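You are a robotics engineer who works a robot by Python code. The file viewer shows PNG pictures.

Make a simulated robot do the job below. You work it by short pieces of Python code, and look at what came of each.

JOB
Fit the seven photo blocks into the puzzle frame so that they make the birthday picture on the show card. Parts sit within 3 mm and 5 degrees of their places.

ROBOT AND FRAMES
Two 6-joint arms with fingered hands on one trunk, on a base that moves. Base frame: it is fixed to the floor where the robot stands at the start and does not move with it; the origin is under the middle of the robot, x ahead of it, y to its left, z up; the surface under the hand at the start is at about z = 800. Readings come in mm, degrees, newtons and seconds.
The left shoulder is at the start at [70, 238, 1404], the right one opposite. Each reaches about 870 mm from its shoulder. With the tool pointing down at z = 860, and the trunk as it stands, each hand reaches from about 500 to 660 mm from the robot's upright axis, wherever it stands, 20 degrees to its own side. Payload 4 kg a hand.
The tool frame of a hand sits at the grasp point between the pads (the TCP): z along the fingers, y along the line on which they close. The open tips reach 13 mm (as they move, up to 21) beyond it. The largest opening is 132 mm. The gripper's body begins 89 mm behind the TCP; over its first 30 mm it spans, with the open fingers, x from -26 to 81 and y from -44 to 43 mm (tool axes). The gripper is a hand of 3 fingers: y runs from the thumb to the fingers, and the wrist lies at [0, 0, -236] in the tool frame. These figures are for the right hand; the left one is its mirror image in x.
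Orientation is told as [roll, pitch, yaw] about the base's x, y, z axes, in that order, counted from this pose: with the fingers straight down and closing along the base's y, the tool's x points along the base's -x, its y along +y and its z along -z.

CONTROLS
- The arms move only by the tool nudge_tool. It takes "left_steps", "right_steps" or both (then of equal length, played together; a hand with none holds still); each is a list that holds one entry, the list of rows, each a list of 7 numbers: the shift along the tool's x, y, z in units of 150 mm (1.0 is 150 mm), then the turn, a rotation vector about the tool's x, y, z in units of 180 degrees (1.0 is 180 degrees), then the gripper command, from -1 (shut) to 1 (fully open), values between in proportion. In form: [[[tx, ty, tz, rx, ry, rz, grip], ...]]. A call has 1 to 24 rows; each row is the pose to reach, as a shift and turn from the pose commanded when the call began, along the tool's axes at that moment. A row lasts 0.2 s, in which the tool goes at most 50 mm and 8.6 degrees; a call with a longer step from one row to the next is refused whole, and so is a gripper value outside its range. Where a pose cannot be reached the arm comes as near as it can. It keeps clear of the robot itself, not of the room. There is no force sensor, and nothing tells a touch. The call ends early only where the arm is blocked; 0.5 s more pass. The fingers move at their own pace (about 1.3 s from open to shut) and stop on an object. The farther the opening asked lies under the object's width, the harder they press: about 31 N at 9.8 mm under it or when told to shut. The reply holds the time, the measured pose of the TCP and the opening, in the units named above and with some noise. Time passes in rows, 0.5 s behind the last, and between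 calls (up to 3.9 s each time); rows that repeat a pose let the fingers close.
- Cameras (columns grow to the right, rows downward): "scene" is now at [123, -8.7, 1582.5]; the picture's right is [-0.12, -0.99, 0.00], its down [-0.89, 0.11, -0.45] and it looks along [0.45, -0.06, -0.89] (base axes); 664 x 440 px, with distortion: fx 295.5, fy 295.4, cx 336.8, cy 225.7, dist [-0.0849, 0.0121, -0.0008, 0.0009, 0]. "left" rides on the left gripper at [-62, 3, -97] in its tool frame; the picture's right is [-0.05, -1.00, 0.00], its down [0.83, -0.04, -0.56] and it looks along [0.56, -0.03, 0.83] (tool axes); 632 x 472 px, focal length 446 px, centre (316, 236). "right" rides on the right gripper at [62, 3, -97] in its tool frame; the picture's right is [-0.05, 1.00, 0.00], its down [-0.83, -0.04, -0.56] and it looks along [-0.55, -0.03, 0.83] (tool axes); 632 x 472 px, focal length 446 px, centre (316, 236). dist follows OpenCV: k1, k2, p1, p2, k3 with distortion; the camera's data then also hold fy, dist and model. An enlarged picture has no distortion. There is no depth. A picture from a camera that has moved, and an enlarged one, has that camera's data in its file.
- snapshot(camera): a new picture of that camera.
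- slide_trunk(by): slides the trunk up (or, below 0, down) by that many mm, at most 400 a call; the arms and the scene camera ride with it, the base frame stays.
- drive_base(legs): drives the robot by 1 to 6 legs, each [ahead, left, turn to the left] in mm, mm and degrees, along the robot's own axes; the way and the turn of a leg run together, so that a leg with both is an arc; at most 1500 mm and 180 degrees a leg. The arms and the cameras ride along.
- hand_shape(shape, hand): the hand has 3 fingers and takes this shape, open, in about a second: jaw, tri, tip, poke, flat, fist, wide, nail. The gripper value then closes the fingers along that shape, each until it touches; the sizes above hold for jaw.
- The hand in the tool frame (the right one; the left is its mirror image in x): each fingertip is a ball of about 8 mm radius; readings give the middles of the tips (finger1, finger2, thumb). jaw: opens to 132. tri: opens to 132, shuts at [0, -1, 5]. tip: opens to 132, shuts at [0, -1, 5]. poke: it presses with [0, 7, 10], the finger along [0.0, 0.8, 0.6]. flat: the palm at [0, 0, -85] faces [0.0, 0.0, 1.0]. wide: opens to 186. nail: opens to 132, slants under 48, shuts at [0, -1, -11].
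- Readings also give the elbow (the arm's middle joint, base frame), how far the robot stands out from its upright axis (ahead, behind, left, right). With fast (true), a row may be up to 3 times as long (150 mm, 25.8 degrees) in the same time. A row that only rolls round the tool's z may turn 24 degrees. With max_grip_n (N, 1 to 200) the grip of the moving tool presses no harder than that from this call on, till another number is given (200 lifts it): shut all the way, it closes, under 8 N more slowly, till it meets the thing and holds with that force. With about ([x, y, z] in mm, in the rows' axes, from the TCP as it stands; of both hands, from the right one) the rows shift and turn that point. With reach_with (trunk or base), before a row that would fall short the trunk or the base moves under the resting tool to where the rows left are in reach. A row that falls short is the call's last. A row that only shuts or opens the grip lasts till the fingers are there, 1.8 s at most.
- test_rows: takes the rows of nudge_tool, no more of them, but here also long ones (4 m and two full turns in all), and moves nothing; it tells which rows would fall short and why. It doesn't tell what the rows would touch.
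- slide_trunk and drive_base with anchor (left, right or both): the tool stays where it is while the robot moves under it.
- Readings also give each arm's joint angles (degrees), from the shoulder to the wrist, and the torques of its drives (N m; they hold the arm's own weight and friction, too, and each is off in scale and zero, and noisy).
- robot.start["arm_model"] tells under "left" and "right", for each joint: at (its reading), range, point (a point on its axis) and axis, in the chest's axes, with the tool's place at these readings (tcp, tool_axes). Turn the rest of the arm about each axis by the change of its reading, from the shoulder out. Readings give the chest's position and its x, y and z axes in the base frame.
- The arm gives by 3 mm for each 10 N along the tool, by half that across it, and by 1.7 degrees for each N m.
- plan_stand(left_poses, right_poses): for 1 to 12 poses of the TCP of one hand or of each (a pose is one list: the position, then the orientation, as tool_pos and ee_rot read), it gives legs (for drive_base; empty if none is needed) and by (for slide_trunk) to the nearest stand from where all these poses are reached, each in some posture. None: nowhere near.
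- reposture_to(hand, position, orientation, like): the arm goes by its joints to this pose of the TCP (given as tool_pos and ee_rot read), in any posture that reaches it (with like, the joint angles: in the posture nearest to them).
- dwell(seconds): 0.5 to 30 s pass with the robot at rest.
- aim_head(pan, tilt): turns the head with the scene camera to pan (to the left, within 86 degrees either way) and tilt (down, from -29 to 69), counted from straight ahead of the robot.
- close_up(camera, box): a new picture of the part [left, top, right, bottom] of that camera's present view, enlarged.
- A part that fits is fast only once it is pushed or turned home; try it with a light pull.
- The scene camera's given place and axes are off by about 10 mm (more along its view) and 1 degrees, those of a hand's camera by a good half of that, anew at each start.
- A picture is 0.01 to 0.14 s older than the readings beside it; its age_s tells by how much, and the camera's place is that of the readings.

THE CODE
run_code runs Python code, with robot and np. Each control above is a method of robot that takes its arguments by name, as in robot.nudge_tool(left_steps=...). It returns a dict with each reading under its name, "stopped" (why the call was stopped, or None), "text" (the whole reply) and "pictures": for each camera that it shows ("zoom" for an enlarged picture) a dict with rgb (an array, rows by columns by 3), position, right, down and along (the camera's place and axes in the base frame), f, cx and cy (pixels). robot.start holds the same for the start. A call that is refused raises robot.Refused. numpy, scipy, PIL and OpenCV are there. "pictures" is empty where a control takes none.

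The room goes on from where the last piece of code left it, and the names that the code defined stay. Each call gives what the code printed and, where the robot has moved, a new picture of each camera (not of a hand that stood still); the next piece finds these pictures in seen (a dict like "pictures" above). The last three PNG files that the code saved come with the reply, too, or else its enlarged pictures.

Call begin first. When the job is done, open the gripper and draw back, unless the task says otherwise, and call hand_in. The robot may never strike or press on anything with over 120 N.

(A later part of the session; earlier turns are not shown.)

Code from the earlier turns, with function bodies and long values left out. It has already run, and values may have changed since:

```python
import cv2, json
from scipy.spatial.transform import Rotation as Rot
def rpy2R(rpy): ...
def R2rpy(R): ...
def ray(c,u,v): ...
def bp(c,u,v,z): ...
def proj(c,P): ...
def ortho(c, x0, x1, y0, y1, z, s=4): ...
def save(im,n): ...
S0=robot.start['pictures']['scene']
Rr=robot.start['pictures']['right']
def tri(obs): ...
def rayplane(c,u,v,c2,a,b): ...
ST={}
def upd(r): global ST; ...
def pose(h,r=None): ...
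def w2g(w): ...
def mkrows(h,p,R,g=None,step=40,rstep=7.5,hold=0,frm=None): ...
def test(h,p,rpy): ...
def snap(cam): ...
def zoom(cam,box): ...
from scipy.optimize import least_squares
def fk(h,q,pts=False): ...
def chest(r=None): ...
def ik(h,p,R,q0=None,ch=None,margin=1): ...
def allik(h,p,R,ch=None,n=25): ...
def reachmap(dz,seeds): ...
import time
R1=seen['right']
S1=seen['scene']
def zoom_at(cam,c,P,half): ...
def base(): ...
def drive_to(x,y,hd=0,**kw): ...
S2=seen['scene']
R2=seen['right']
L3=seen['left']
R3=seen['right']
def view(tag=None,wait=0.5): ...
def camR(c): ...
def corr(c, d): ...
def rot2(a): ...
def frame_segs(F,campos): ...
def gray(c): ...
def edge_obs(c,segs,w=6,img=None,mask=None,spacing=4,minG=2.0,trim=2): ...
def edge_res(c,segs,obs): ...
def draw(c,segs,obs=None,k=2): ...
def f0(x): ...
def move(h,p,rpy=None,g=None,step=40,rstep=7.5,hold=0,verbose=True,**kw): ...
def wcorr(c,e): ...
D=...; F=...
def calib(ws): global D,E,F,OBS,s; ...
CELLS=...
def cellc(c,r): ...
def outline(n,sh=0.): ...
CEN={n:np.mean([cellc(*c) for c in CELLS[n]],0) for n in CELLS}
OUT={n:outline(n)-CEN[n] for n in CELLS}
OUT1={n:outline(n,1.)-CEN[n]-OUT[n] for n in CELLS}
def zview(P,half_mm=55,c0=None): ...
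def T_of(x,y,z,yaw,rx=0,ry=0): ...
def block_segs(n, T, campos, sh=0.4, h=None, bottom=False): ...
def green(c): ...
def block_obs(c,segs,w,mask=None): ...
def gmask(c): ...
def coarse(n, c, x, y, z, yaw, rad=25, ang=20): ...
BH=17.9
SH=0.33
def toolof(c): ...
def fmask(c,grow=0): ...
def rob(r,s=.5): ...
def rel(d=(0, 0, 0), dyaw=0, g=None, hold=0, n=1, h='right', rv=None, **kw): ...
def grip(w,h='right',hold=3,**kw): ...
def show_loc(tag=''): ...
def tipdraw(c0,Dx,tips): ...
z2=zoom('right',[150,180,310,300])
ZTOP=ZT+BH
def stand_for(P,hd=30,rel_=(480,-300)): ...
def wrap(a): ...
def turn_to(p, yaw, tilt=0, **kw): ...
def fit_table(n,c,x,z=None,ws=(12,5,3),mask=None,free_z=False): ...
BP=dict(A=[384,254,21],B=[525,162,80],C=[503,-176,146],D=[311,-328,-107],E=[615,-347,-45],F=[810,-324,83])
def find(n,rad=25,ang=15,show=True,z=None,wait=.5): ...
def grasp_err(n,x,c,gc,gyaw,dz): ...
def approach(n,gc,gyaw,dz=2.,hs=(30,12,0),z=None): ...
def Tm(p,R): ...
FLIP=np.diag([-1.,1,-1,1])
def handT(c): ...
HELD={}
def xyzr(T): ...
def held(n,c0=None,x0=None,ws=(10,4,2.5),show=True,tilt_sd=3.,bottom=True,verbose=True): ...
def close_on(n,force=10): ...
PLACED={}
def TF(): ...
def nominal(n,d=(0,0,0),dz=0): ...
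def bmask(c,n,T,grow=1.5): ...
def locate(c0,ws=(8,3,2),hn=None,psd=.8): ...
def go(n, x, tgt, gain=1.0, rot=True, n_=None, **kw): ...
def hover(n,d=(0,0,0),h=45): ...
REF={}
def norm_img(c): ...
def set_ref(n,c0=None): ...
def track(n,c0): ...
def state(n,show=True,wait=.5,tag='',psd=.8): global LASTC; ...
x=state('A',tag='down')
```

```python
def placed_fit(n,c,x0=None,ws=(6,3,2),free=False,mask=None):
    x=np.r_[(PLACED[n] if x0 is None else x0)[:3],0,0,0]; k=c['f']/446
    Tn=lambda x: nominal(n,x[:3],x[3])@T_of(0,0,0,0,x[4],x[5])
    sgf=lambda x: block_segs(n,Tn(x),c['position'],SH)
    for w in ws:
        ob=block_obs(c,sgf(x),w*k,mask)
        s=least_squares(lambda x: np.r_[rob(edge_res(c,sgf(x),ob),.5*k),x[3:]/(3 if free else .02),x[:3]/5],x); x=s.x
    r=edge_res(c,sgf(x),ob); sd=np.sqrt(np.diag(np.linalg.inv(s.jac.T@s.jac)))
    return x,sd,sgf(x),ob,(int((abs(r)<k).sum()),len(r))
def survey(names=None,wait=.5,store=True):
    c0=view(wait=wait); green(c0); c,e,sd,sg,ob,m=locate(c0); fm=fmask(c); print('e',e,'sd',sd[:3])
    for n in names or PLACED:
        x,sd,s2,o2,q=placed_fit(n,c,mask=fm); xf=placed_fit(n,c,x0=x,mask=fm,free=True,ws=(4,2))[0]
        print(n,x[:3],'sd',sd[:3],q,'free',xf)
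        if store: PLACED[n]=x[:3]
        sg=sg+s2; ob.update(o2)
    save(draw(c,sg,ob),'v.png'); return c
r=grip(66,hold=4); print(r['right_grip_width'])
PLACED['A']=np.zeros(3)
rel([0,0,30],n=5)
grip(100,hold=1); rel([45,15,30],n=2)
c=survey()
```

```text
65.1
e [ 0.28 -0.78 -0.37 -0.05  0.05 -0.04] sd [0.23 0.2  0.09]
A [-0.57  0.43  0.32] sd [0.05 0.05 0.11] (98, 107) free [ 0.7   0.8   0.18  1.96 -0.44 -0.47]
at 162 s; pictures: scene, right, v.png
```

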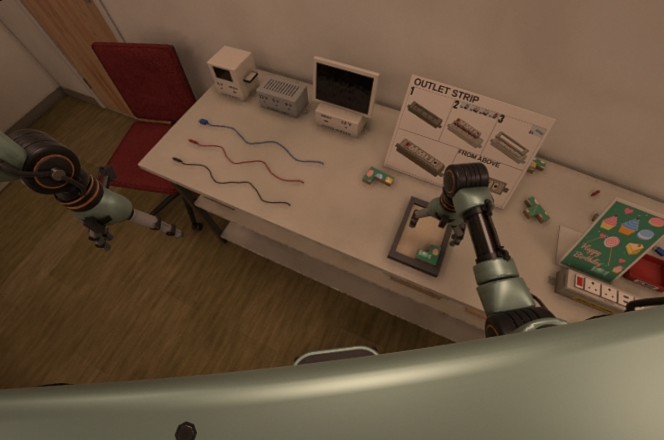

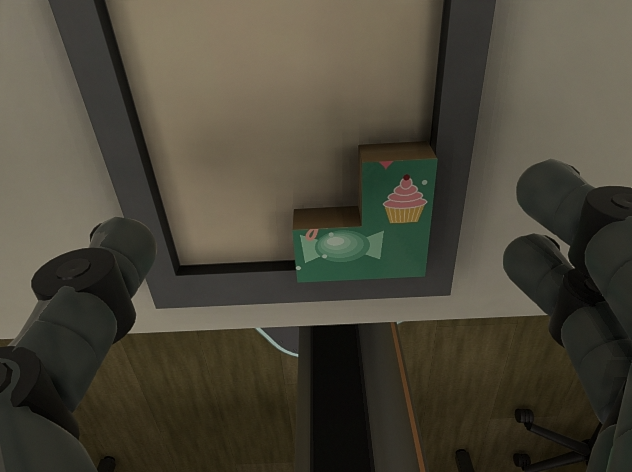

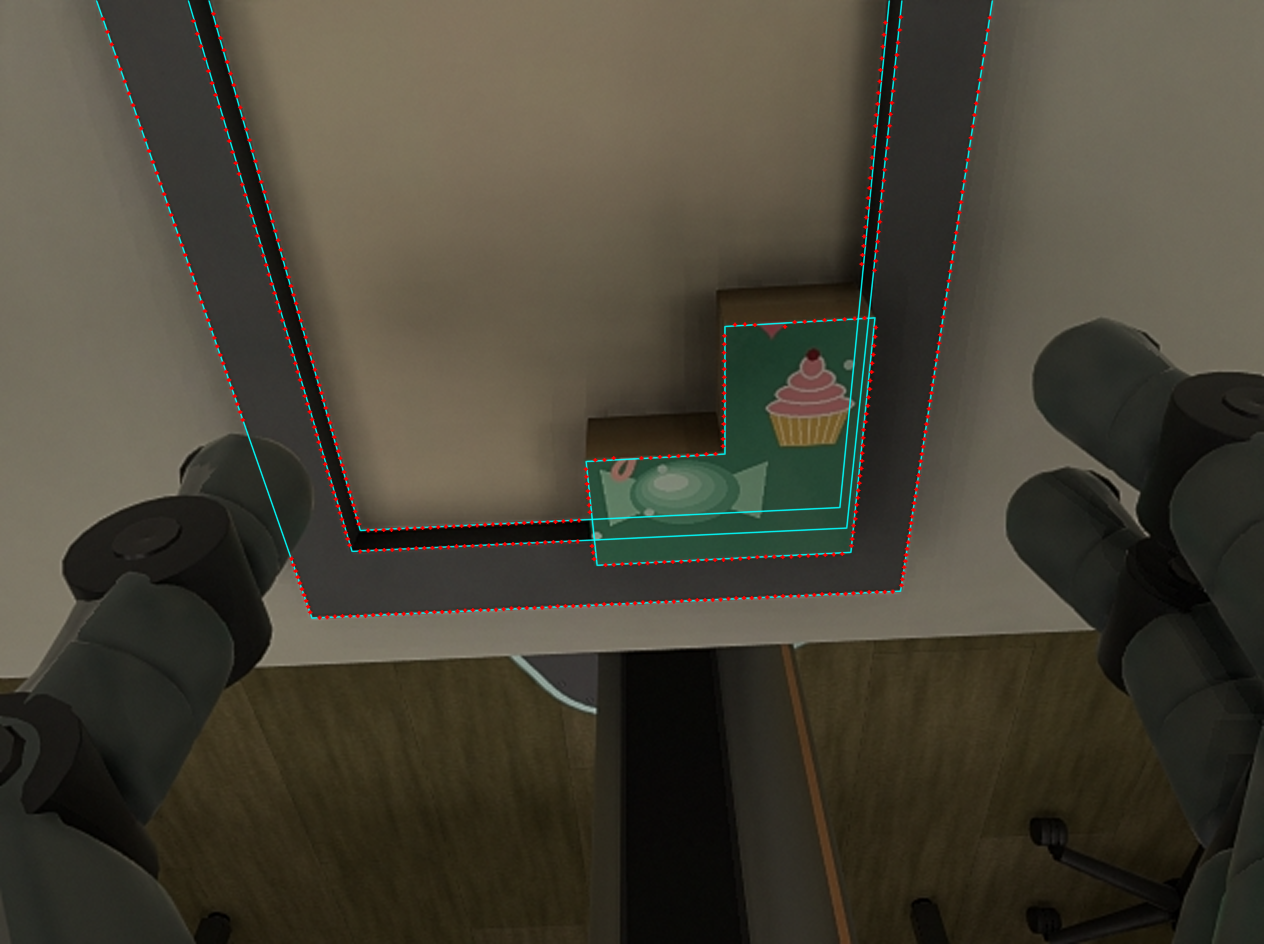

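```python
AV=[]
def both():
    c0=view(); c,e,sd,sg,ob,m=locate(c0); z=zview(nominal('A')[:3,3],50,c0); return wcorr(corr(z,D),e)
AV.append(both())
for p,yaw in [([320,0,875],-90),([280,-50,875],0),([320,-110,875],80)]:
    turn_to(p,yaw); AV.append(both())
for c in AV:
    x,sd,sg,ob,q=placed_fit('A',c,free=True); print(x,sd,q)
x=np.r_[PLACED['A'],1.5,0,0]
Tn=lambda x: nominal('A',x[:3],x[3])@T_of(0,0,0,0,x[4],x[5])
for w in [10,5,3]:
    ob=[block_obs(c,block_segs('A',Tn(x),c['position'],SH),w) for c in AV]
    s=least_squares(lambda x: np.concatenate([rob(edge_res(c,block_segs('A',Tn(x),c['position'],SH),o),1) for c,o in zip(AV,ob)]),x); x=s.x
print('joint',x)
save(np.vstack([np.hstack([draw(c,block_segs('A',Tn(x),c['position'],SH,bottom=True),None,1)[:470,:630] for c in AV[i:i+2]]) for i in(0,2)]),'v.png')
```

```text
right at [318.3  -0.4 875.7] [0.1, 0.2, -89.9] err [-1.7 -0.4  0.7] 0.24 w 99.7 J [3.7, 2.7, 0.0, 88.3, 2.8, -91.7, 30.0]
right at [282.8 -49.6 874.4] [-0.2, -0.2, -0.2] err [ 2.8  0.4 -0.6] 0.35 w 99.7 J [-6.3, 7.4, 0.0, 98.3, 7.1, -91.8, -58.7]
right at [ 317.4 -109.4  875.7] [0.3, 0.2, 80.5] err [-2.6  0.6  0.7] 0.62 w 99.7 J [-6.0, 20.0, 0.0, 95.3, 19.9, -89.2, -138.6]
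[ 0.3   0.66  0.12  1.44 -0.2  -0.21] [0.14 0.05 0.1  0.21 0.2  0.18] (110, 111)
[0.21 1.71 0.03 2.13 0.22 0.47] [0.04 0.19 0.1  0.22 0.15 0.18] (110, 110)
[-0.17  0.71  0.08  1.18 -0.18  0.45] [0.1  0.04 0.11 0.15 0.25 0.14] (110, 111)
[-0.19  0.53  0.08  1.2  -0.24  0.19] [0.04 0.14 0.12 0.18 0.13 0.23] (110, 111)
joint [-0.04  0.68  0.07  0.98 -0.24  0.23]
at 174 s; pictures: scene, right, v.png
```

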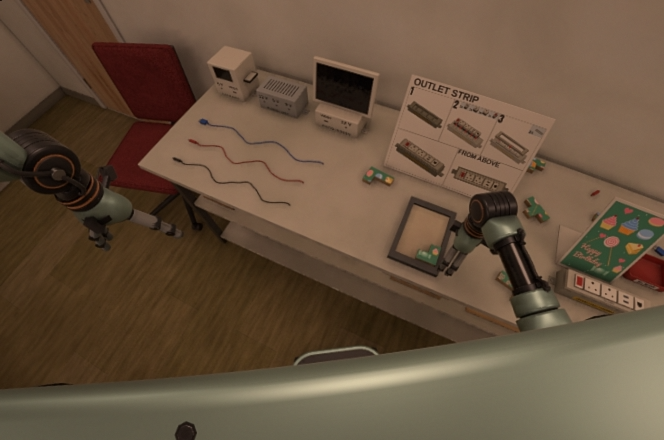

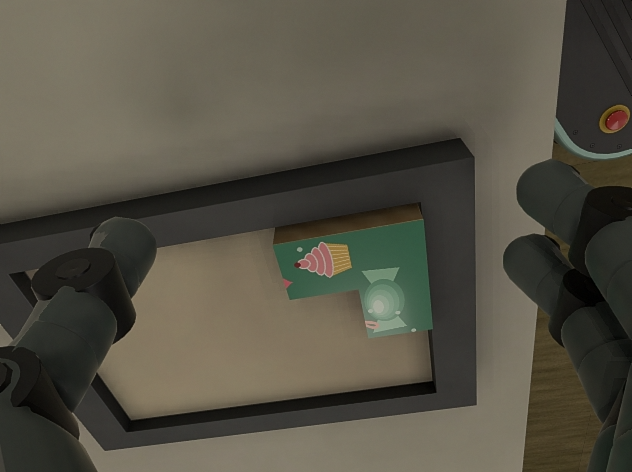

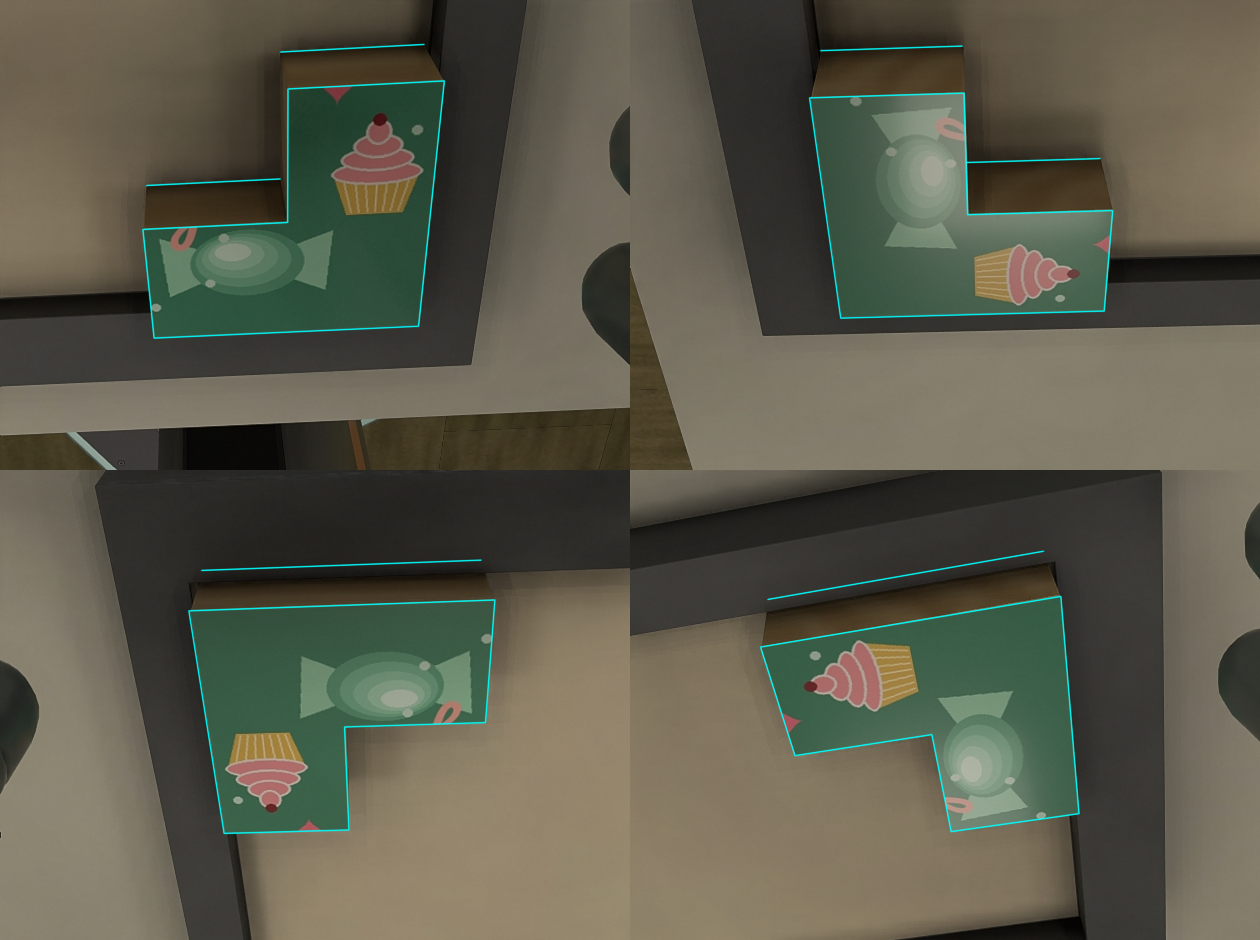

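```python
x=np.r_[x[:4],SH,1.0]
def sgA(x,c,bottom=False):
    sg=block_segs('A',nominal('A',x[:3],x[3]),c['position'],x[4]); o=nominal('A',x[:3],x[3])[:3,3]
    for s_ in sg: s_['a']=o+(s_['a']-o)*x[5]; s_['b']=o+(s_['b']-o)*x[5]
    return sg
ob=[block_obs(c,sgA(x,c),3) for c in AV]
def f(y):
    x=y[:6]; e=y[6:].reshape(4,3)
    return np.concatenate([rob(edge_res(wcorr(c,np.r_[ee,0,0,0]),sgA(x,c),o),.7) for c,o,ee in zip(AV,ob,e)]+[y[6:]/.15])
s=least_squares(f,np.r_[x,np.zeros(12)]); print(s.x,np.sqrt(np.diag(np.linalg.inv(s.jac.T@s.jac)))[:6], '%.4f'%s.x[5])
def TF(): return T_of(F[0],F[1],F[8]+1.0,F[2])
PLACED['A']=np.array([0,.65,.07])
for hd,rl in [(30,(480,-300)),(45,(470,-420)),(60,(400,-480)),(75,(250,-560)),(90,(150,-600))]:
    for P in [BP['E'],[664,-582],BP['F']]:
        b=np.array(P[:2])-rot2(hd)@np.array(rl,float); print(hd,P[:2],b)
```

```text
[-0.01  0.74  0.08  0.98  0.21  1.    0.    0.18  0.   -0.08 -0.17 -0.24 -0.1   0.07  0.12  0.18 -0.07  0.11] [0.08 0.08 0.03 0.12 0.02 0.  ] 0.9975
30 [615, -347] [  49.31 -327.19]
30 [664, -582] [  98.31 -562.19]
30 [810, -324] [ 244.31 -304.19]
45 [615, -347] [ -14.33 -382.36]
45 [664, -582] [  34.67 -617.36]
45 [810, -324] [ 180.67 -359.36]
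60 [615, -347] [  -0.69 -453.41]
60 [664, -582] [  48.31 -688.41]
60 [810, -324] [ 194.31 -430.41]
75 [615, -347] [   9.38 -443.54]
75 [664, -582] [  58.38 -678.54]
75 [810, -324] [ 204.38 -420.54]
90 [615, -347] [  15. -497.]
90 [664, -582] [  64. -732.]
90 [810, -324] [ 210. -474.]
at 174 s; pictures: none, as the robot has not moved
```

```python
SH=0.27
cR1=corr(R1,D); cRr=corr(Rr,D); cR2=corr(R2,D); cR3=corr(R3,D)
sTL=rayplane(cR1,444,356,cRr,(237,146),(197,472)); print('show TL',sTL,'TR',bp(cR1,203,361,sTL[2]))
print('BL',bp(cR1,403,106,800),bp(cRr,237,145,800),'BR',bp(cR1,232,109,800),bp(cRr,40,148,800),'back foot',bp(cRr,255,279,800),bp(cR2,156,357,800))
print('outlet BR',bp(cRr,444,255,800),bp(cR2,284,342,800),'BL',bp(cR3,566,341,800),'back foot',bp(cRr,426,380,800),bp(cR1,527,326,800))
print('outlet TR',tri([(S0,406,100),(S1,346,128),(S2,442,74)]),'TL',tri([(S0,241,112),(S1,193,142),(S2,310,82)]))
print('show TL scene',tri([(S0,488.3,158),(S1,427,177),(S2,513,116)]))
print('table back',bp(cR1,300,378,800),bp(cR1,116,382,800),bp(cRr,300,432,800))
print('tray',bp(cR1,212,243,830),bp(cR1,72,165,830),'F',bp(cRr,363,412,818),'E',bp(cRr,342,297,818))
upd(robot.dwell(seconds=.5))
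turn_to([340,-80,980],-30)
drive_to(-60,-40,0)
upd(robot.aim_head(pan=-25,tilt=45))
S=snap('scene'); z=zoom_at('scene',S,[720,-450,850],110); save(z['rgb'],'z1.png')
```

```text
show TL [ 543.81 -437.02 1037.07] TR [ 539.48 -600.53 1037.07]
BL [ 448.28 -431.23  800.  ] [ 447.74 -435.66  800.  ] BR [ 441.4  -602.29  800.  ] [ 441.19 -604.7   800.  ] back foot [ 594.3  -439.65  800.  ] [ 596.59 -438.45  800.  ]
outlet BR [ 573.88 -247.89  800.  ] [ 575.93 -247.7   800.  ] BL [584.96 173.43 800.  ] back foot [ 764.14 -250.51  800.  ] [ 764.01 -245.89  800.  ]
outlet TR (array([ 711.41, -260.36, 1070.18]), [[0.7, -0.3], [-0.0, 0.6], [-0.6, -0.2]]) TL (array([ 723.1 ,  157.54, 1067.9 ]), [[-0.5, 0.0], [0.5, 0.4], [-0.0, -0.4]])
show TL scene (array([ 553.18, -455.96, 1019.72]), [[4.6, -3.4], [-1.0, 2.3], [-2.8, 0.9]])
table back [ 854.85 -566.22  800.  ] [ 848.16 -847.02  800.  ] [ 864.57 -413.58  800.  ]
tray [ 581.75 -643.11  830.  ] [ 479.31 -765.99  830.  ] F [ 798.39 -329.29  818.  ] E [ 607.74 -350.87  818.  ]
right at [342.7 -80.5 978.7] [0.6, 0.2, -30.4] err [ 2.7 -0.5 -1.3] 0.75 w 99.7 J [1.2, 22.5, 0.0, 106.6, 24.0, -105.9, -23.1]
base [-55.6 -40.4  -1.2] stands [500.0, 252.0, 517.0, 423.0] R [357.9, -379.3, 980.0] L [360.5, 318.0, 1104.8]
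at 182 s; pictures: scene, right, left, z1.png
```

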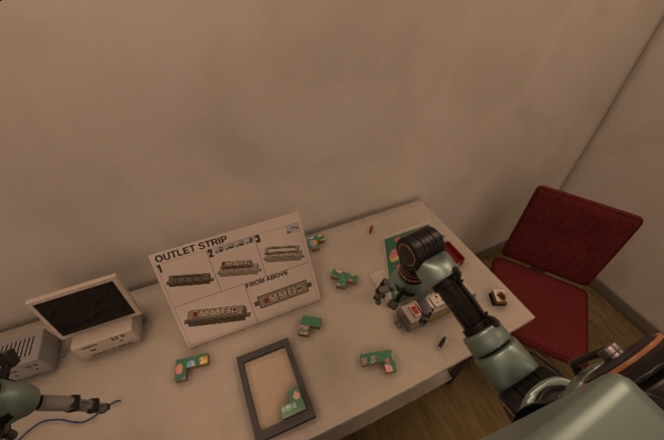

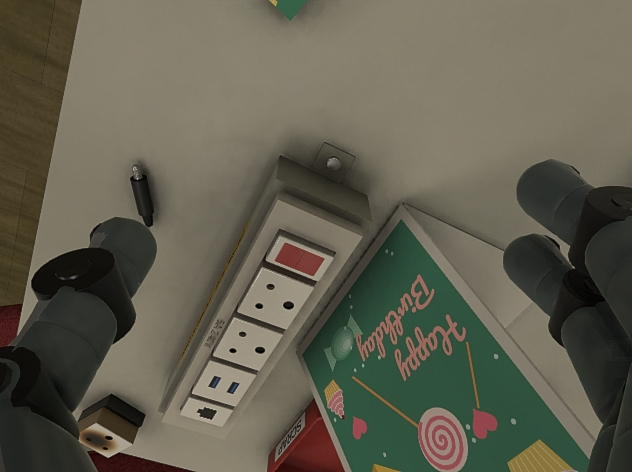

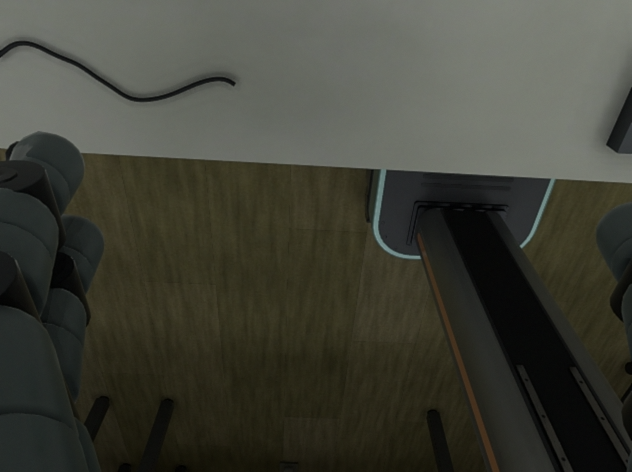

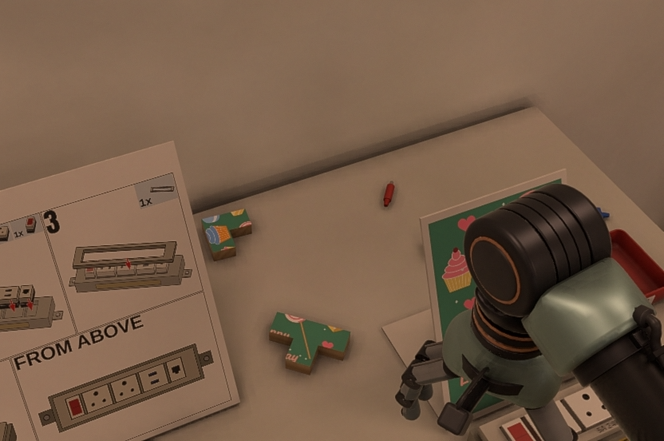

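```python
z2c=corr(z2,D) if False else None
for p in [(62,42),(78,41),(77,33),(66,33)]:
    print(p,[bp(cR2,*p,zz)[:2].round() for zz in (0,100,150,200,250)])
for p in [(383,60),(410,56),(500,57),(542,70),(366,130),(366,212),(378,90)]:
    print(p,[(bp(L3,*p,zz)[:2]-[-201.4,191.1]).round() for zz in (30,80,130)])
def quad_pts(a,b,c,d,n=30):
    u,v=np.meshgrid(np.linspace(0,1,n),np.linspace(0,1,n)); u=u.ravel()[:,None]; v=v.ravel()[:,None]
    a,b,c,d=map(np.array,(a,b,c,d)); return (a*(1-u)+b*u)*(1-v)+(d*(1-u)+c*u)*v
from scipy.spatial import cKDTree
OBST=dict(show=cKDTree(quad_pts((448,-433,800),(442,-604,800),(542,-601,1040),(548,-437,1040),40)),
 outlet=cKDTree(quad_pts((575,-248,800),(585,173,800),(723,170,1075),(711,-254,1075),70)),
 wall=cKDTree(quad_pts((875,100,800),(848,-900,800),(848,-900,1600),(875,100,1600),120)),
 strip=cKDTree(quad_pts((355,-430,865),(350,-750,865),(435,-750,865),(440,-430,865))),
 tray=cKDTree(quad_pts((480,-630,838),(475,-770,838),(585,-775,838),(590,-635,838))),
 monitor=cKDTree(quad_pts((640,280,800),(640,950,800),(700,950,1080),(700,280,1080))))
def spheres(h,q,ch,w=80):
    cp,cR=ch; p,R,P=fk(h,q,True); P=P@cR.T+cp; p=cR@p+cp; R=cR@R; out=[]
    def seg(a,b,r0,r1,nm,n=8):
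        for t in np.linspace(0,1,n): out.append((*(a*(1-t)+b*t),r0*(1-t)+r1*t,nm))
    sx=1 if h=='right' else -1
    seg(P[1],P[3],65,60,0); seg(P[3],P[5],58,50,1); seg(P[5],p+R@[0,0,-125],55,46,2)
    seg(p+R@[35*sx,0,-135],p+R@[70*sx,0,-112],25,28,3,3)
    for x_,sg in[(12,1),(-12,1),(0,-1)]:
        t=np.array([x_,sg*(w/2+8),5]); k=np.array([x_,sg*(w/2*.8+30),-45]); b=np.array([x_,sg*30,-100])
        seg(p+R@t,p+R@k,9,14,4,5); seg(p+R@k,p+R@b,14,15,4,4)
    return np.array(out)
NM=['upper','fore','hand','cam','finger']
def clear(h,q,ch,w=80):
    S_=spheres(h,q,ch,w); best=(1e9,)
    for k,t in OBST.items():
        d=t.query(S_[:,:3])[0]-S_[:,3]; i=d.argmin()
        if d[i]<best[0]: best=(round(float(d[i])),k,NM[int(S_[i,4])])
    return best
def chest_at(x,y,hd,z):
    R=Rot.from_euler('z',hd,degrees=True).as_matrix(); return np.array([x,y,z])+R@[3.5,0,0],R
print(clear('right',ST['right_joint angles'],chest()),clear('left',ST['left_joint angles'],chest(),132))
```

```text
(62, 42) [array([ 285., -850.]), array([ 270., -796.]), array([ 263., -769.]), array([ 255., -741.]), array([ 248., -714.])]
(78, 41) [array([ 285., -808.]), array([ 270., -757.]), array([ 263., -731.]), array([ 256., -706.]), array([ 248., -680.])]
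(77, 33) [array([ 266., -803.]), array([ 253., -753.]), array([ 246., -727.]), array([ 240., -702.]), array([ 233., -677.])]
(66, 33) [array([ 264., -832.]), array([ 251., -779.]), array([ 245., -752.]), array([ 238., -726.]), array([ 232., -699.])]
(383, 60) [array([218., 173.]), array([228., 180.]), array([239., 188.])]
(410, 56) [array([231., 104.]), array([241., 115.]), array([251., 125.])]
(500, 57) [array([ 239., -128.]), array([ 248., -108.]), array([258., -88.])]
(542, 70) [array([ 212., -247.]), array([ 223., -222.]), array([ 233., -197.])]
(366, 130) [array([ 28., 196.]), array([ 47., 203.]), array([ 65., 210.])]
(366, 212) [array([-239.,  167.]), array([-210.,  175.]), array([-181.,  183.])]
(378, 90) [array([141., 176.]), array([155., 184.]), array([168., 191.])]
(112, 'strip', 'finger') (276, 'monitor', 'cam')
at 182 s; pictures: none, as the robot has not moved
```

```python
def extent(hd):
    pts=np.array([[245,120],[228,200],[0,212],[-228,200],[-240,120]]); pts=np.vstack([pts,pts*[1,-1]])
    return (pts@rot2(hd).T)[:,0].max()
def evalstand(bx,by,hd,cz,poses,seed=(10,40,0,60,30,-85,0),w=80,verbose=False):
    ch=chest_at(bx,by,hd,cz); q=np.array(seed,float); worst=(1e9,); qs=[]
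    for i,(p,rpy) in enumerate(poses):
        q1,e,el=ik('right',p,rpy,q,ch,margin=3)
        if e>.5 and i==0:
            for q7 in(-120,120):
                q[6]=q7; q1,e,el=ik('right',p,rpy,q,ch,margin=3)
                if e<.5: break
        if e>.5: 
            if verbose: print('unreach',p,e,q1)
            return None
        q=q1; cl=clear('right',q,ch,w); qs.append(q)
        if verbose: print(p,q.round(),cl)
        if cl[0]<worst[0]: worst=cl
    return worst,qs
t=time.time()
tg=dict(E=[([612,-340,820],[0,0,-135]),([612,-340,900],[0,0,-135])],
        F=[([798,-329,820],[0,0,-7]),([798,-329,900],[0,0,-7])],
        G=[([660,-575,820],[0,0,-180]),([660,-575,900],[0,0,-180])])
for n,ps in tg.items():
    res=[]
    for hd in [0,30,60,75,90]:
        bx=245-extent(hd); sh=rot2(hd)@[70,-238]
        for dy in [-150,-60,30,120]:
            by=ps[0][0][1]+dy-sh[1]
            for cz in [1250,1330,1410]:
                if np.hypot(np.hypot(ps[0][0][0]-bx-sh[0],dy),cz-1056)>636: continue
                r=evalstand(bx,by,hd,cz,ps)
                if r: res.append((r[0],hd,round(bx),round(by),cz,r[1][0].round().tolist()))
    res.sort(key=lambda r:-r[0][0]); print(n,len(res),time.time()-t)
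    for r in res[:14]: print('  ',r)
```

```text
E 21 14.32036828994751
   ((13, 'outlet', 'cam'), 0, 0, -252, 1250, [43.0, -16.0, 0.0, 54.0, -12.0, -97.0, 55.0])
   ((13, 'outlet', 'cam'), 0, 0, -252, 1330, [46.0, -14.0, 0.0, 34.0, -10.0, -81.0, 57.0])
   ((13, 'outlet', 'cam'), 0, 0, -162, 1330, [41.0, -6.0, 0.0, 45.0, -5.0, -86.0, 49.0])
   ((13, 'outlet', 'cam'), 0, 0, -72, 1330, [40.0, 3.0, 0.0, 46.0, 2.0, -87.0, 43.0])
   ((13, 'outlet', 'cam'), 0, 0, 18, 1250, [41.0, 13.0, 0.0, 57.0, 10.0, -99.0, 38.0])
   ((13, 'outlet', 'cam'), 0, 0, 18, 1330, [43.0, 12.0, 0.0, 39.0, 9.0, -83.0, 36.0])
   ((13, 'outlet', 'cam'), 30, -52, -319, 1330, [30.0, 13.0, 0.0, 62.0, 11.0, -92.0, 69.0])
   ((13, 'outlet', 'cam'), 30, -52, -319, 1410, [34.0, 11.0, 0.0, 40.0, 10.0, -75.0, 66.0])
   ((13, 'outlet', 'cam'), 30, -52, -229, 1330, [22.0, 24.0, 0.0, 68.0, 22.0, -92.0, 66.0])
   ((13, 'outlet', 'cam'), 30, -52, -229, 1410, [26.0, 20.0, 0.0, 49.0, 19.0, -77.0, 62.0])
   ((13, 'outlet', 'cam'), 30, -52, -139, 1250, [16.0, 42.0, 0.0, 81.0, 41.0, -99.0, 69.0])
   ((13, 'outlet', 'cam'), 30, -52, -139, 1330, [16.0, 36.0, 0.0, 69.0, 34.0, -89.0, 63.0])
   ((13, 'outlet', 'cam'), 30, -52, -139, 1410, [21.0, 30.0, 0.0, 50.0, 28.0, -76.0, 56.0])
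   ((13, 'outlet', 'cam'), 30, -52, -49, 1250, [8.0, 55.0, 0.0, 77.0, 54.0, -90.0, 64.0])
F 4 18.207422018051147
   ((10, 'wall', 'hand'), 60, -42, -331, 1250, [40.0, 53.0, 0.0, 26.0, 38.0, -83.0, -69.0])
   ((10, 'wall', 'hand'), 60, -42, -241, 1250, [27.0, 61.0, 0.0, 29.0, 52.0, -81.0, -74.0])
   ((10, 'wall', 'hand'), 75, -7, -485, 1250, [13.0, 63.0, 0.0, 46.0, 61.0, -82.0, -47.0])
   ((10, 'wall', 'hand'), 75, -7, -395, 1330, [3.0, 61.0, 0.0, 35.0, 70.0, -69.0, -58.0])
G 18 29.910332441329956
   ((41, 'show', 'fore'), 75, -7, -731, 1410, [-9.0, 49.0, 0.0, 65.0, 55.0, -66.0, 144.0])
   ((29, 'show', 'fore'), 60, -42, -487, 1410, [-14.0, 55.0, 0.0, 59.0, 66.0, -60.0, 121.0])
   ((26, 'show', 'fore'), 60, -42, -577, 1330, [-11.0, 59.0, 0.0, 75.0, 63.0, -72.0, 137.0])
   ((22, 'show', 'fore'), 60, -42, -667, 1250, [6.0, 54.0, 0.0, 81.0, 54.0, -91.0, 143.0])
   ((22, 'show', 'fore'), 60, -42, -577, 1410, [-0.0, 46.0, 0.0, 58.0, 51.0, -69.0, 126.0])
   ((19, 'show', 'fore'), 60, -42, -667, 1410, [15.0, 37.0, 0.0, 51.0, 37.0, -73.0, 127.0])
   ((17, 'show', 'fore'), 60, -42, -667, 1330, [9.0, 45.0, 0.0, 69.0, 45.0, -84.0, 135.0])
   ((-5, 'show', 'fore'), 30, -52, -284, 1330, [27.0, 41.0, 0.0, 45.0, 36.0, -81.0, 92.0])
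   ((-6, 'show', 'fore'), 30, -52, -554, 1330, [42.0, 14.0, 0.0, 40.0, 10.0, -84.0, 110.0])
   ((-11, 'show', 'fore'), 0, 0, -217, 1250, [58.0, 11.0, 0.0, 27.0, 6.0, -86.0, 80.0])
   ((-11, 'show', 'fore'), 30, -52, -374, 1330, [29.0, 33.0, 0.0, 51.0, 28.0, -85.0, 100.0])
   ((-14, 'show', 'fore'), 30, -52, -464, 1330, [34.0, 23.0, 0.0, 50.0, 19.0, -86.0, 105.0])
   ((-19, 'show', 'fore'), 0, 0, -397, 1250, [54.0, -6.0, 0.0, 36.0, -3.0, -90.0, 95.0])
   ((-20, 'show', 'fore'), 0, 0, -307, 1250, [53.0, 3.0, 0.0, 37.0, 2.0, -91.0, 88.0])
at 182 s; pictures: none, as the robot has not moved
```

```python
from scipy.spatial.transform import Slerp
def path_clear(p,R,n=8,h='right',w=None):
    if np.shape(R)==(3,): R=rpy2R(R)
    p0,Rc=pose(h); sl=Slerp([0,1],Rot.from_matrix([Rc,R])); q=np.array(ST[h+'_joint angles']); worst=(1e9,); emax=0
    for t in np.linspace(0,1,n+1)[1:]:
        q,e,el=ik(h,p0+(np.array(p)-p0)*t,sl(t).as_matrix(),q); emax=max(emax,e)
        cl=clear(h,q,chest(),w or ST[h+'_grip_width'])
        if cl[0]<worst[0]: worst=cl
    return worst,emax,q
_move=move
def smove(p,rpy=None,mind=15,**kw):
    R=pose('right')[1] if rpy is None else rpy
    w,e,q=path_clear(p,R); print('clearance',w,'ik',round(e,1),q.round())
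    assert w[0]>=mind and e<1,'not clear'
    return _move('right',p,R,**kw)
def sdrive(x,y,hd,turn_first=False,mind=30):
    b=base(); cz=ST['chest position'][2]; worst=(1e9,); xm=-1e9
    mid=[b[0],b[1],hd] if turn_first else [x,y,b[2]]
    for a_,b_ in [(b,np.array(mid)),(np.array(mid),np.array([x,y,hd]))]:
        for t in np.linspace(0,1,12):
            s_=a_+(b_-a_)*t; xm=max(xm,s_[0]+extent(s_[2]))
            for h in('left','right'):
                cl=clear(h,ST[h+'_joint angles'],chest_at(*s_,cz),ST[h+'_grip_width'])
                if cl[0]<worst[0]: worst=(*cl,h)
    print('drive clearance',worst,'front',round(xm)); assert worst[0]>=mind and xm<=250
    if turn_first: drive_to(b[0],b[1],hd)
    drive_to(x,y,hd); upd(robot.dwell(seconds=1.5))
for yaw in [-45,45,-135]:
    print(yaw,evalstand(-60,-240,30,1400,[([613,-345,820],[0,0,yaw]),([613,-345,900],[0,0,yaw]),([560,-330,900],[0,0,yaw])],w=106,verbose=True) is not None)
smove([340,-330,980],[0,0,-60])
sdrive(-62,-240,30,turn_first=True)
upd(robot.aim_head(pan=-40,tilt=50))
```

```text
[613, -345, 820] [ 28.  20.   0.  48.  18. -78. -29.] (32, 'show', 'fore')
[613, -345, 900] [ 24.  24.   0.  67.  22. -93. -24.] (21, 'outlet', 'finger')
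[560, -330, 900] [ 15.  22.   0.  82.  22. -98. -18.] (28, 'outlet', 'finger')
-45 True
[613, -345, 820] [  28.   20.    0.   48.   18.  -78. -119.] (32, 'show', 'fore')
[613, -345, 900] [  24.   24.    0.   67.   21.  -93. -114.] (21, 'show', 'cam')
[560, -330, 900] [  15.   22.    0.   82.   22.  -98. -108.] (34, 'show', 'cam')
45 True
[613, -345, 820] [ 28.  20.   0.  48.  18. -78.  61.] (21, 'outlet', 'cam')
[613, -345, 900] [ 24.  24.   0.  67.  22. -93.  66.] (18, 'outlet', 'cam')
[560, -330, 900] [ 15.  22.   0.  82.  22. -98.  72.] (41, 'outlet', 'cam')
-135 True
clearance (115, 'strip', 'finger') ik 0.0 [  -1.   12.    0.  111.   13. -110.  -26.]
right at [ 339.8 -329.5  981.3] [0.2, 0.1, -60.2] err [-0.2  0.5  1.3] 0.3 w 99.7 J [-1.2, 12.6, 0.0, 112.0, 13.6, -109.9, -25.7]
drive clearance (135, 'strip', 'finger', 'right') front 242
base [-55.1 -38.9  29.9] stands [499.0, 257.0, 517.0, 365.0] R [435.3, -88.5, 980.1] L [120.6, 481.2, 1104.7]
base [ -59.1 -243.4   29.7] stands [498.0, 243.0, 516.0, 365.0] R [426.6, -297.2, 980.5] L [115.3, 273.5, 1105.7]
at 190 s; pictures: scene, right, left
```

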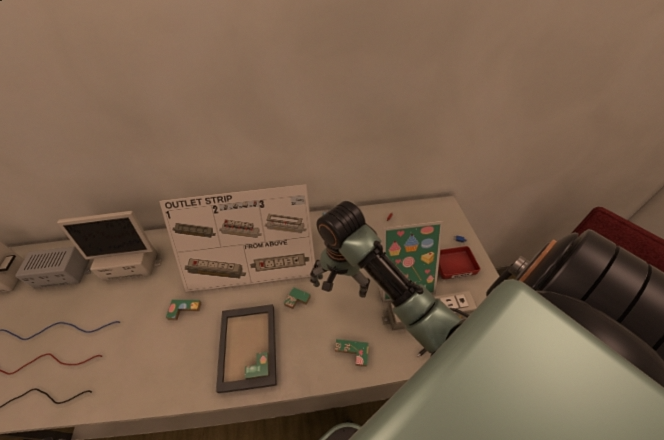

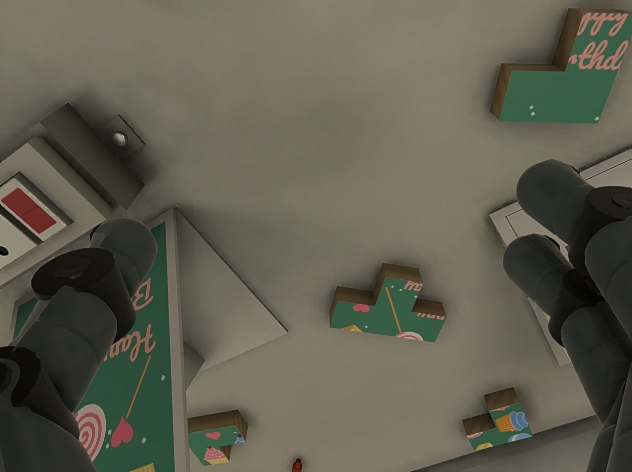

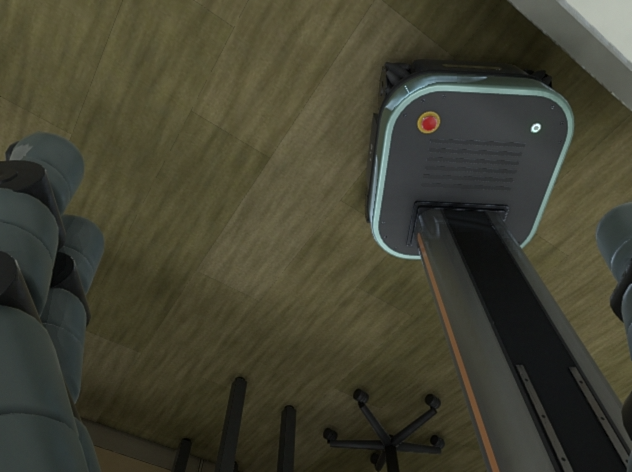

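```python
c0=view(); c=corr(c0,D); print('G approx',bp(c,215,445,818))
zg=zoom('right',[120,330,310,472]); zgc=corr(dict(zg),D)
Pg=bp(c,215,445,818)
save(np.hstack([zg['rgb'],cv2.resize(ortho(zgc,Pg[0]-80,Pg[0]+80,Pg[1]-80,Pg[1]+80,ZTOP,3),(zg['rgb'].shape[0],)*2)]),'z1.png')
im=c0['rgb'].copy()
for qd in [((448,-433,800),(442,-604,800),(542,-601,1040),(548,-437,1040)),((575,-248,800),(585,173,800),(723,170,1075),(711,-254,1075))]:
    qd=np.array(qd,float)
    for i in range(4):
        P=qd[i]+np.linspace(0,1,60)[:,None]*(qd[(i+1)%4]-qd[i]); P=P[(P-c['position'])@c['along']>30]
        if len(P): cv2.polylines(im,[proj(c,P).astype(np.int32)],False,(255,255,0),1)
save(cv2.resize(im,None,fx=2,fy=2),'z2.png')
BP['E']=[610,-350,-45]; BP['F']=[798,-329,83]
x,c=find('F',show=False); x,c=find('E')
```

```text
G approx [ 670.24 -578.94  818.  ]
F x,y,yaw,z [ 803.73 -325.35   83.69  816.95] inliers (82, 94)
E x,y,yaw,z [ 608.72 -347.08  -44.03  815.73] inliers (92, 97)
at 192 s; pictures: scene, z1.png, z2.png, v.png
```

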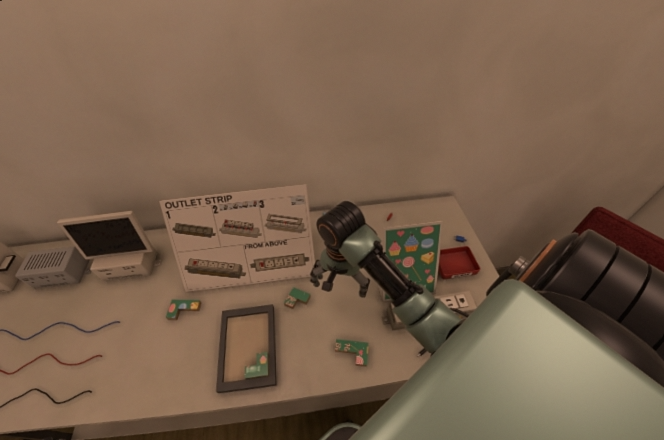

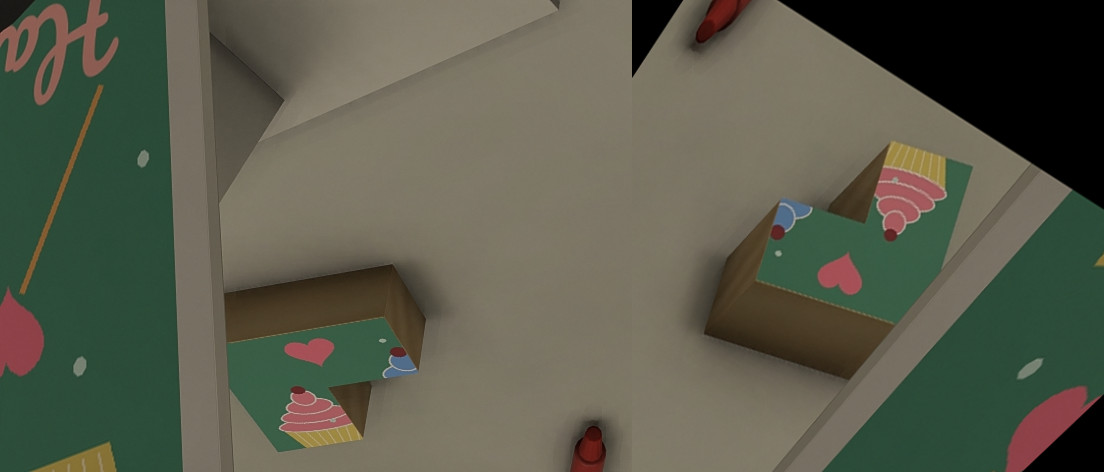

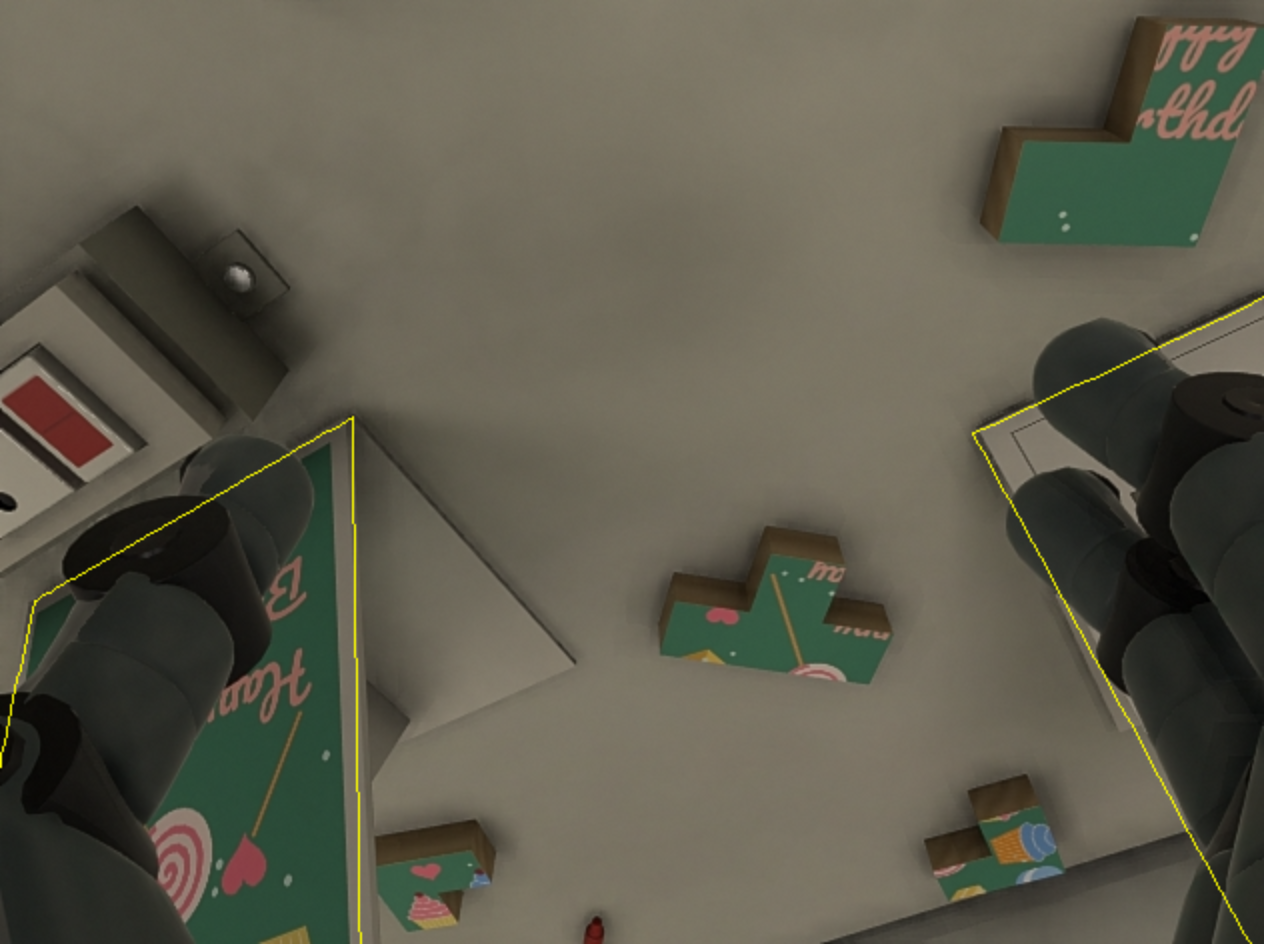

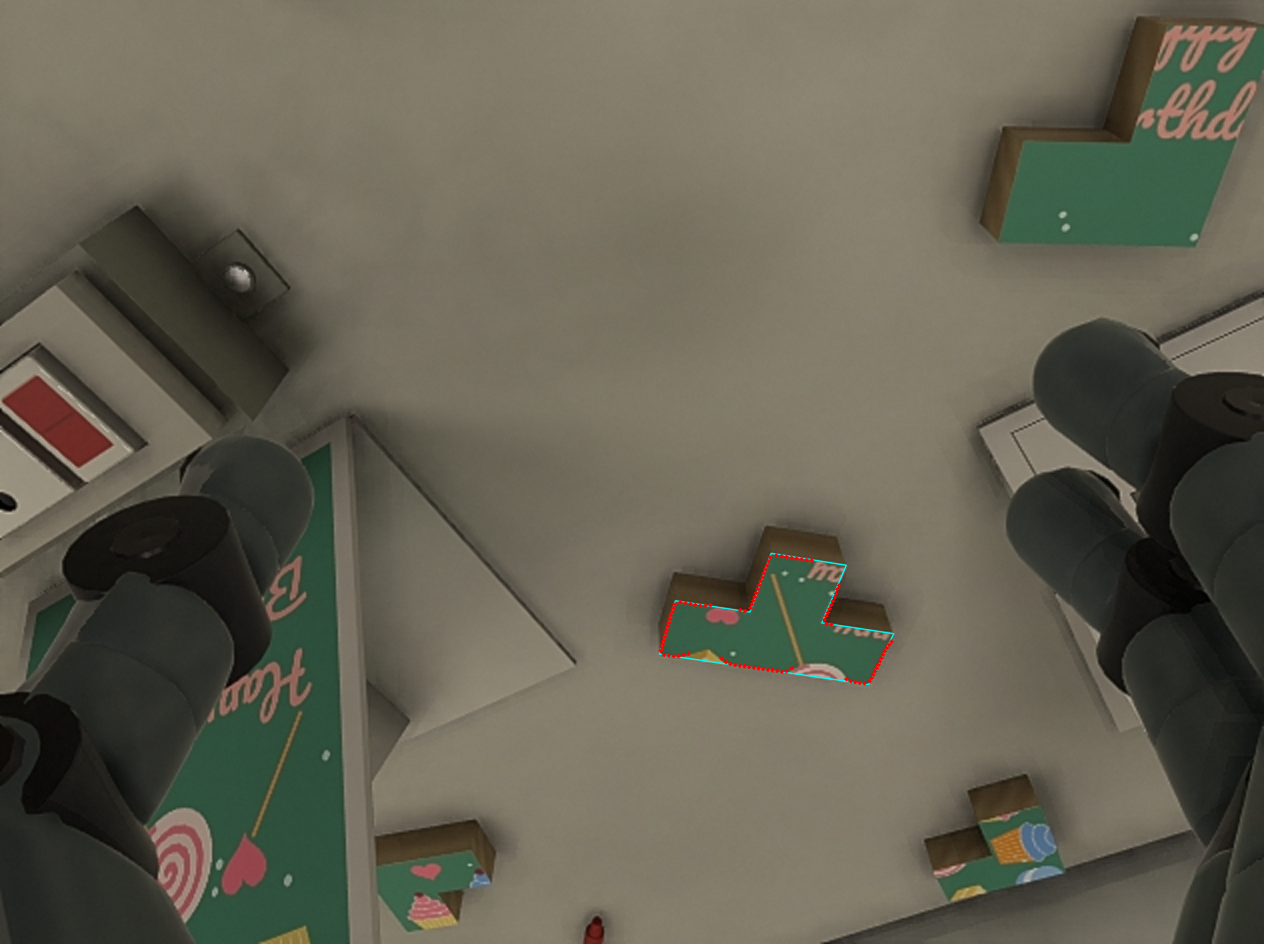

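```python
BP['G']=[668,-575,162]
upd(robot.slide_trunk(by=-48))
grip(106)
smove([520,-320,890],[0,0,-44])
smove([590,-345,870],[0,0,-44],step=25)
x,c=find('E',rad=10,ang=5)
tgt=np.r_[x[:2]+rot2(x[2])@(np.array([-15,-15])-CEN['E']),820]; print(tgt,path_clear(tgt,[0,0,x[2]]),path_clear(tgt+[0,0,40],[0,0,x[2]]))
approach('E',(-15,-15),0,2.)
```

```text
clearance (46, 'outlet', 'finger') ik 0.0 [ 10.  19.   0.  88.  19. -98. -17.]
right at [ 522.7 -320.3  893.6] [0.3, 0.1, -43.9] err [ 2.7 -0.3  3.6] 0.33 w 104.2 J [9.9, 19.6, 0.0, 89.1, 19.6, -98.8, -16.8]
clearance (19, 'outlet', 'finger') ik 0.0 [ 22.  21.   0.  67.  20. -90. -25.]
right at [ 588.4 -346.5  866.1] [-0.4, -0.1, -44.3] err [-1.6 -1.5 -3.9] 0.51 w 104.2 J [20.8, 21.6, 0.0, 67.5, 19.9, -89.9, -24.2]
E x,y,yaw,z [ 609.47 -347.18  -43.97  818.06] inliers (97, 108)
[ 614.86 -352.38  820.  ] ((23, 'outlet', 'finger'), np.float64(5.610963902391506e-12), array([ 30.3 ,  19.78,   0.  ,  44.29,  17.48, -76.73, -30.87])) ((22, 'outlet', 'finger'), np.float64(4.982486344944088e-13), array([ 27.36,  21.56,   0.  ,  55.86,  19.12, -85.21, -28.4 ]))
right at [ 615.  -351.7  860. ] [0.0, 0.2, -43.7] err [0.14 0.68 0.2 ] 0.33 w 104.2 J [26.3, 22.0, 0.0, 57.7, 19.8, -85.9, -28.2]
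E x,y,yaw,z [ 608.99 -347.62  -43.91  817.27] inliers (106, 110)
  step [ -0.87  -0.27 -10.9 ] [-0.12 -0.01 -0.16]
E x,y,yaw,z [ 609.06 -347.38  -44.01  817.06] inliers (105, 107)
  step [  0.18  -0.15 -19.02] [-0.1  -0.02 -0.17]
E x,y,yaw,z [ 610.27 -348.11  -43.96  816.67] inliers (103, 108)
  step [  1.92  -0.11 -11.84] [-0.07 -0.13  0.31]
E x,y,yaw,z [ 608.69 -348.49  -43.95  817.37] inliers (104, 109)
  left [-1.16 -1.16  1.29] [ 0.08  0.19 -0.13]
E x,y,yaw,z [ 608.22 -348.91  -43.91  818.8 ] inliers (105, 109)
  left [-0.79  0.07  0.53] [ 0.14  0.13 -0.17]
at 204 s; pictures: scene, right, left, v.png
```

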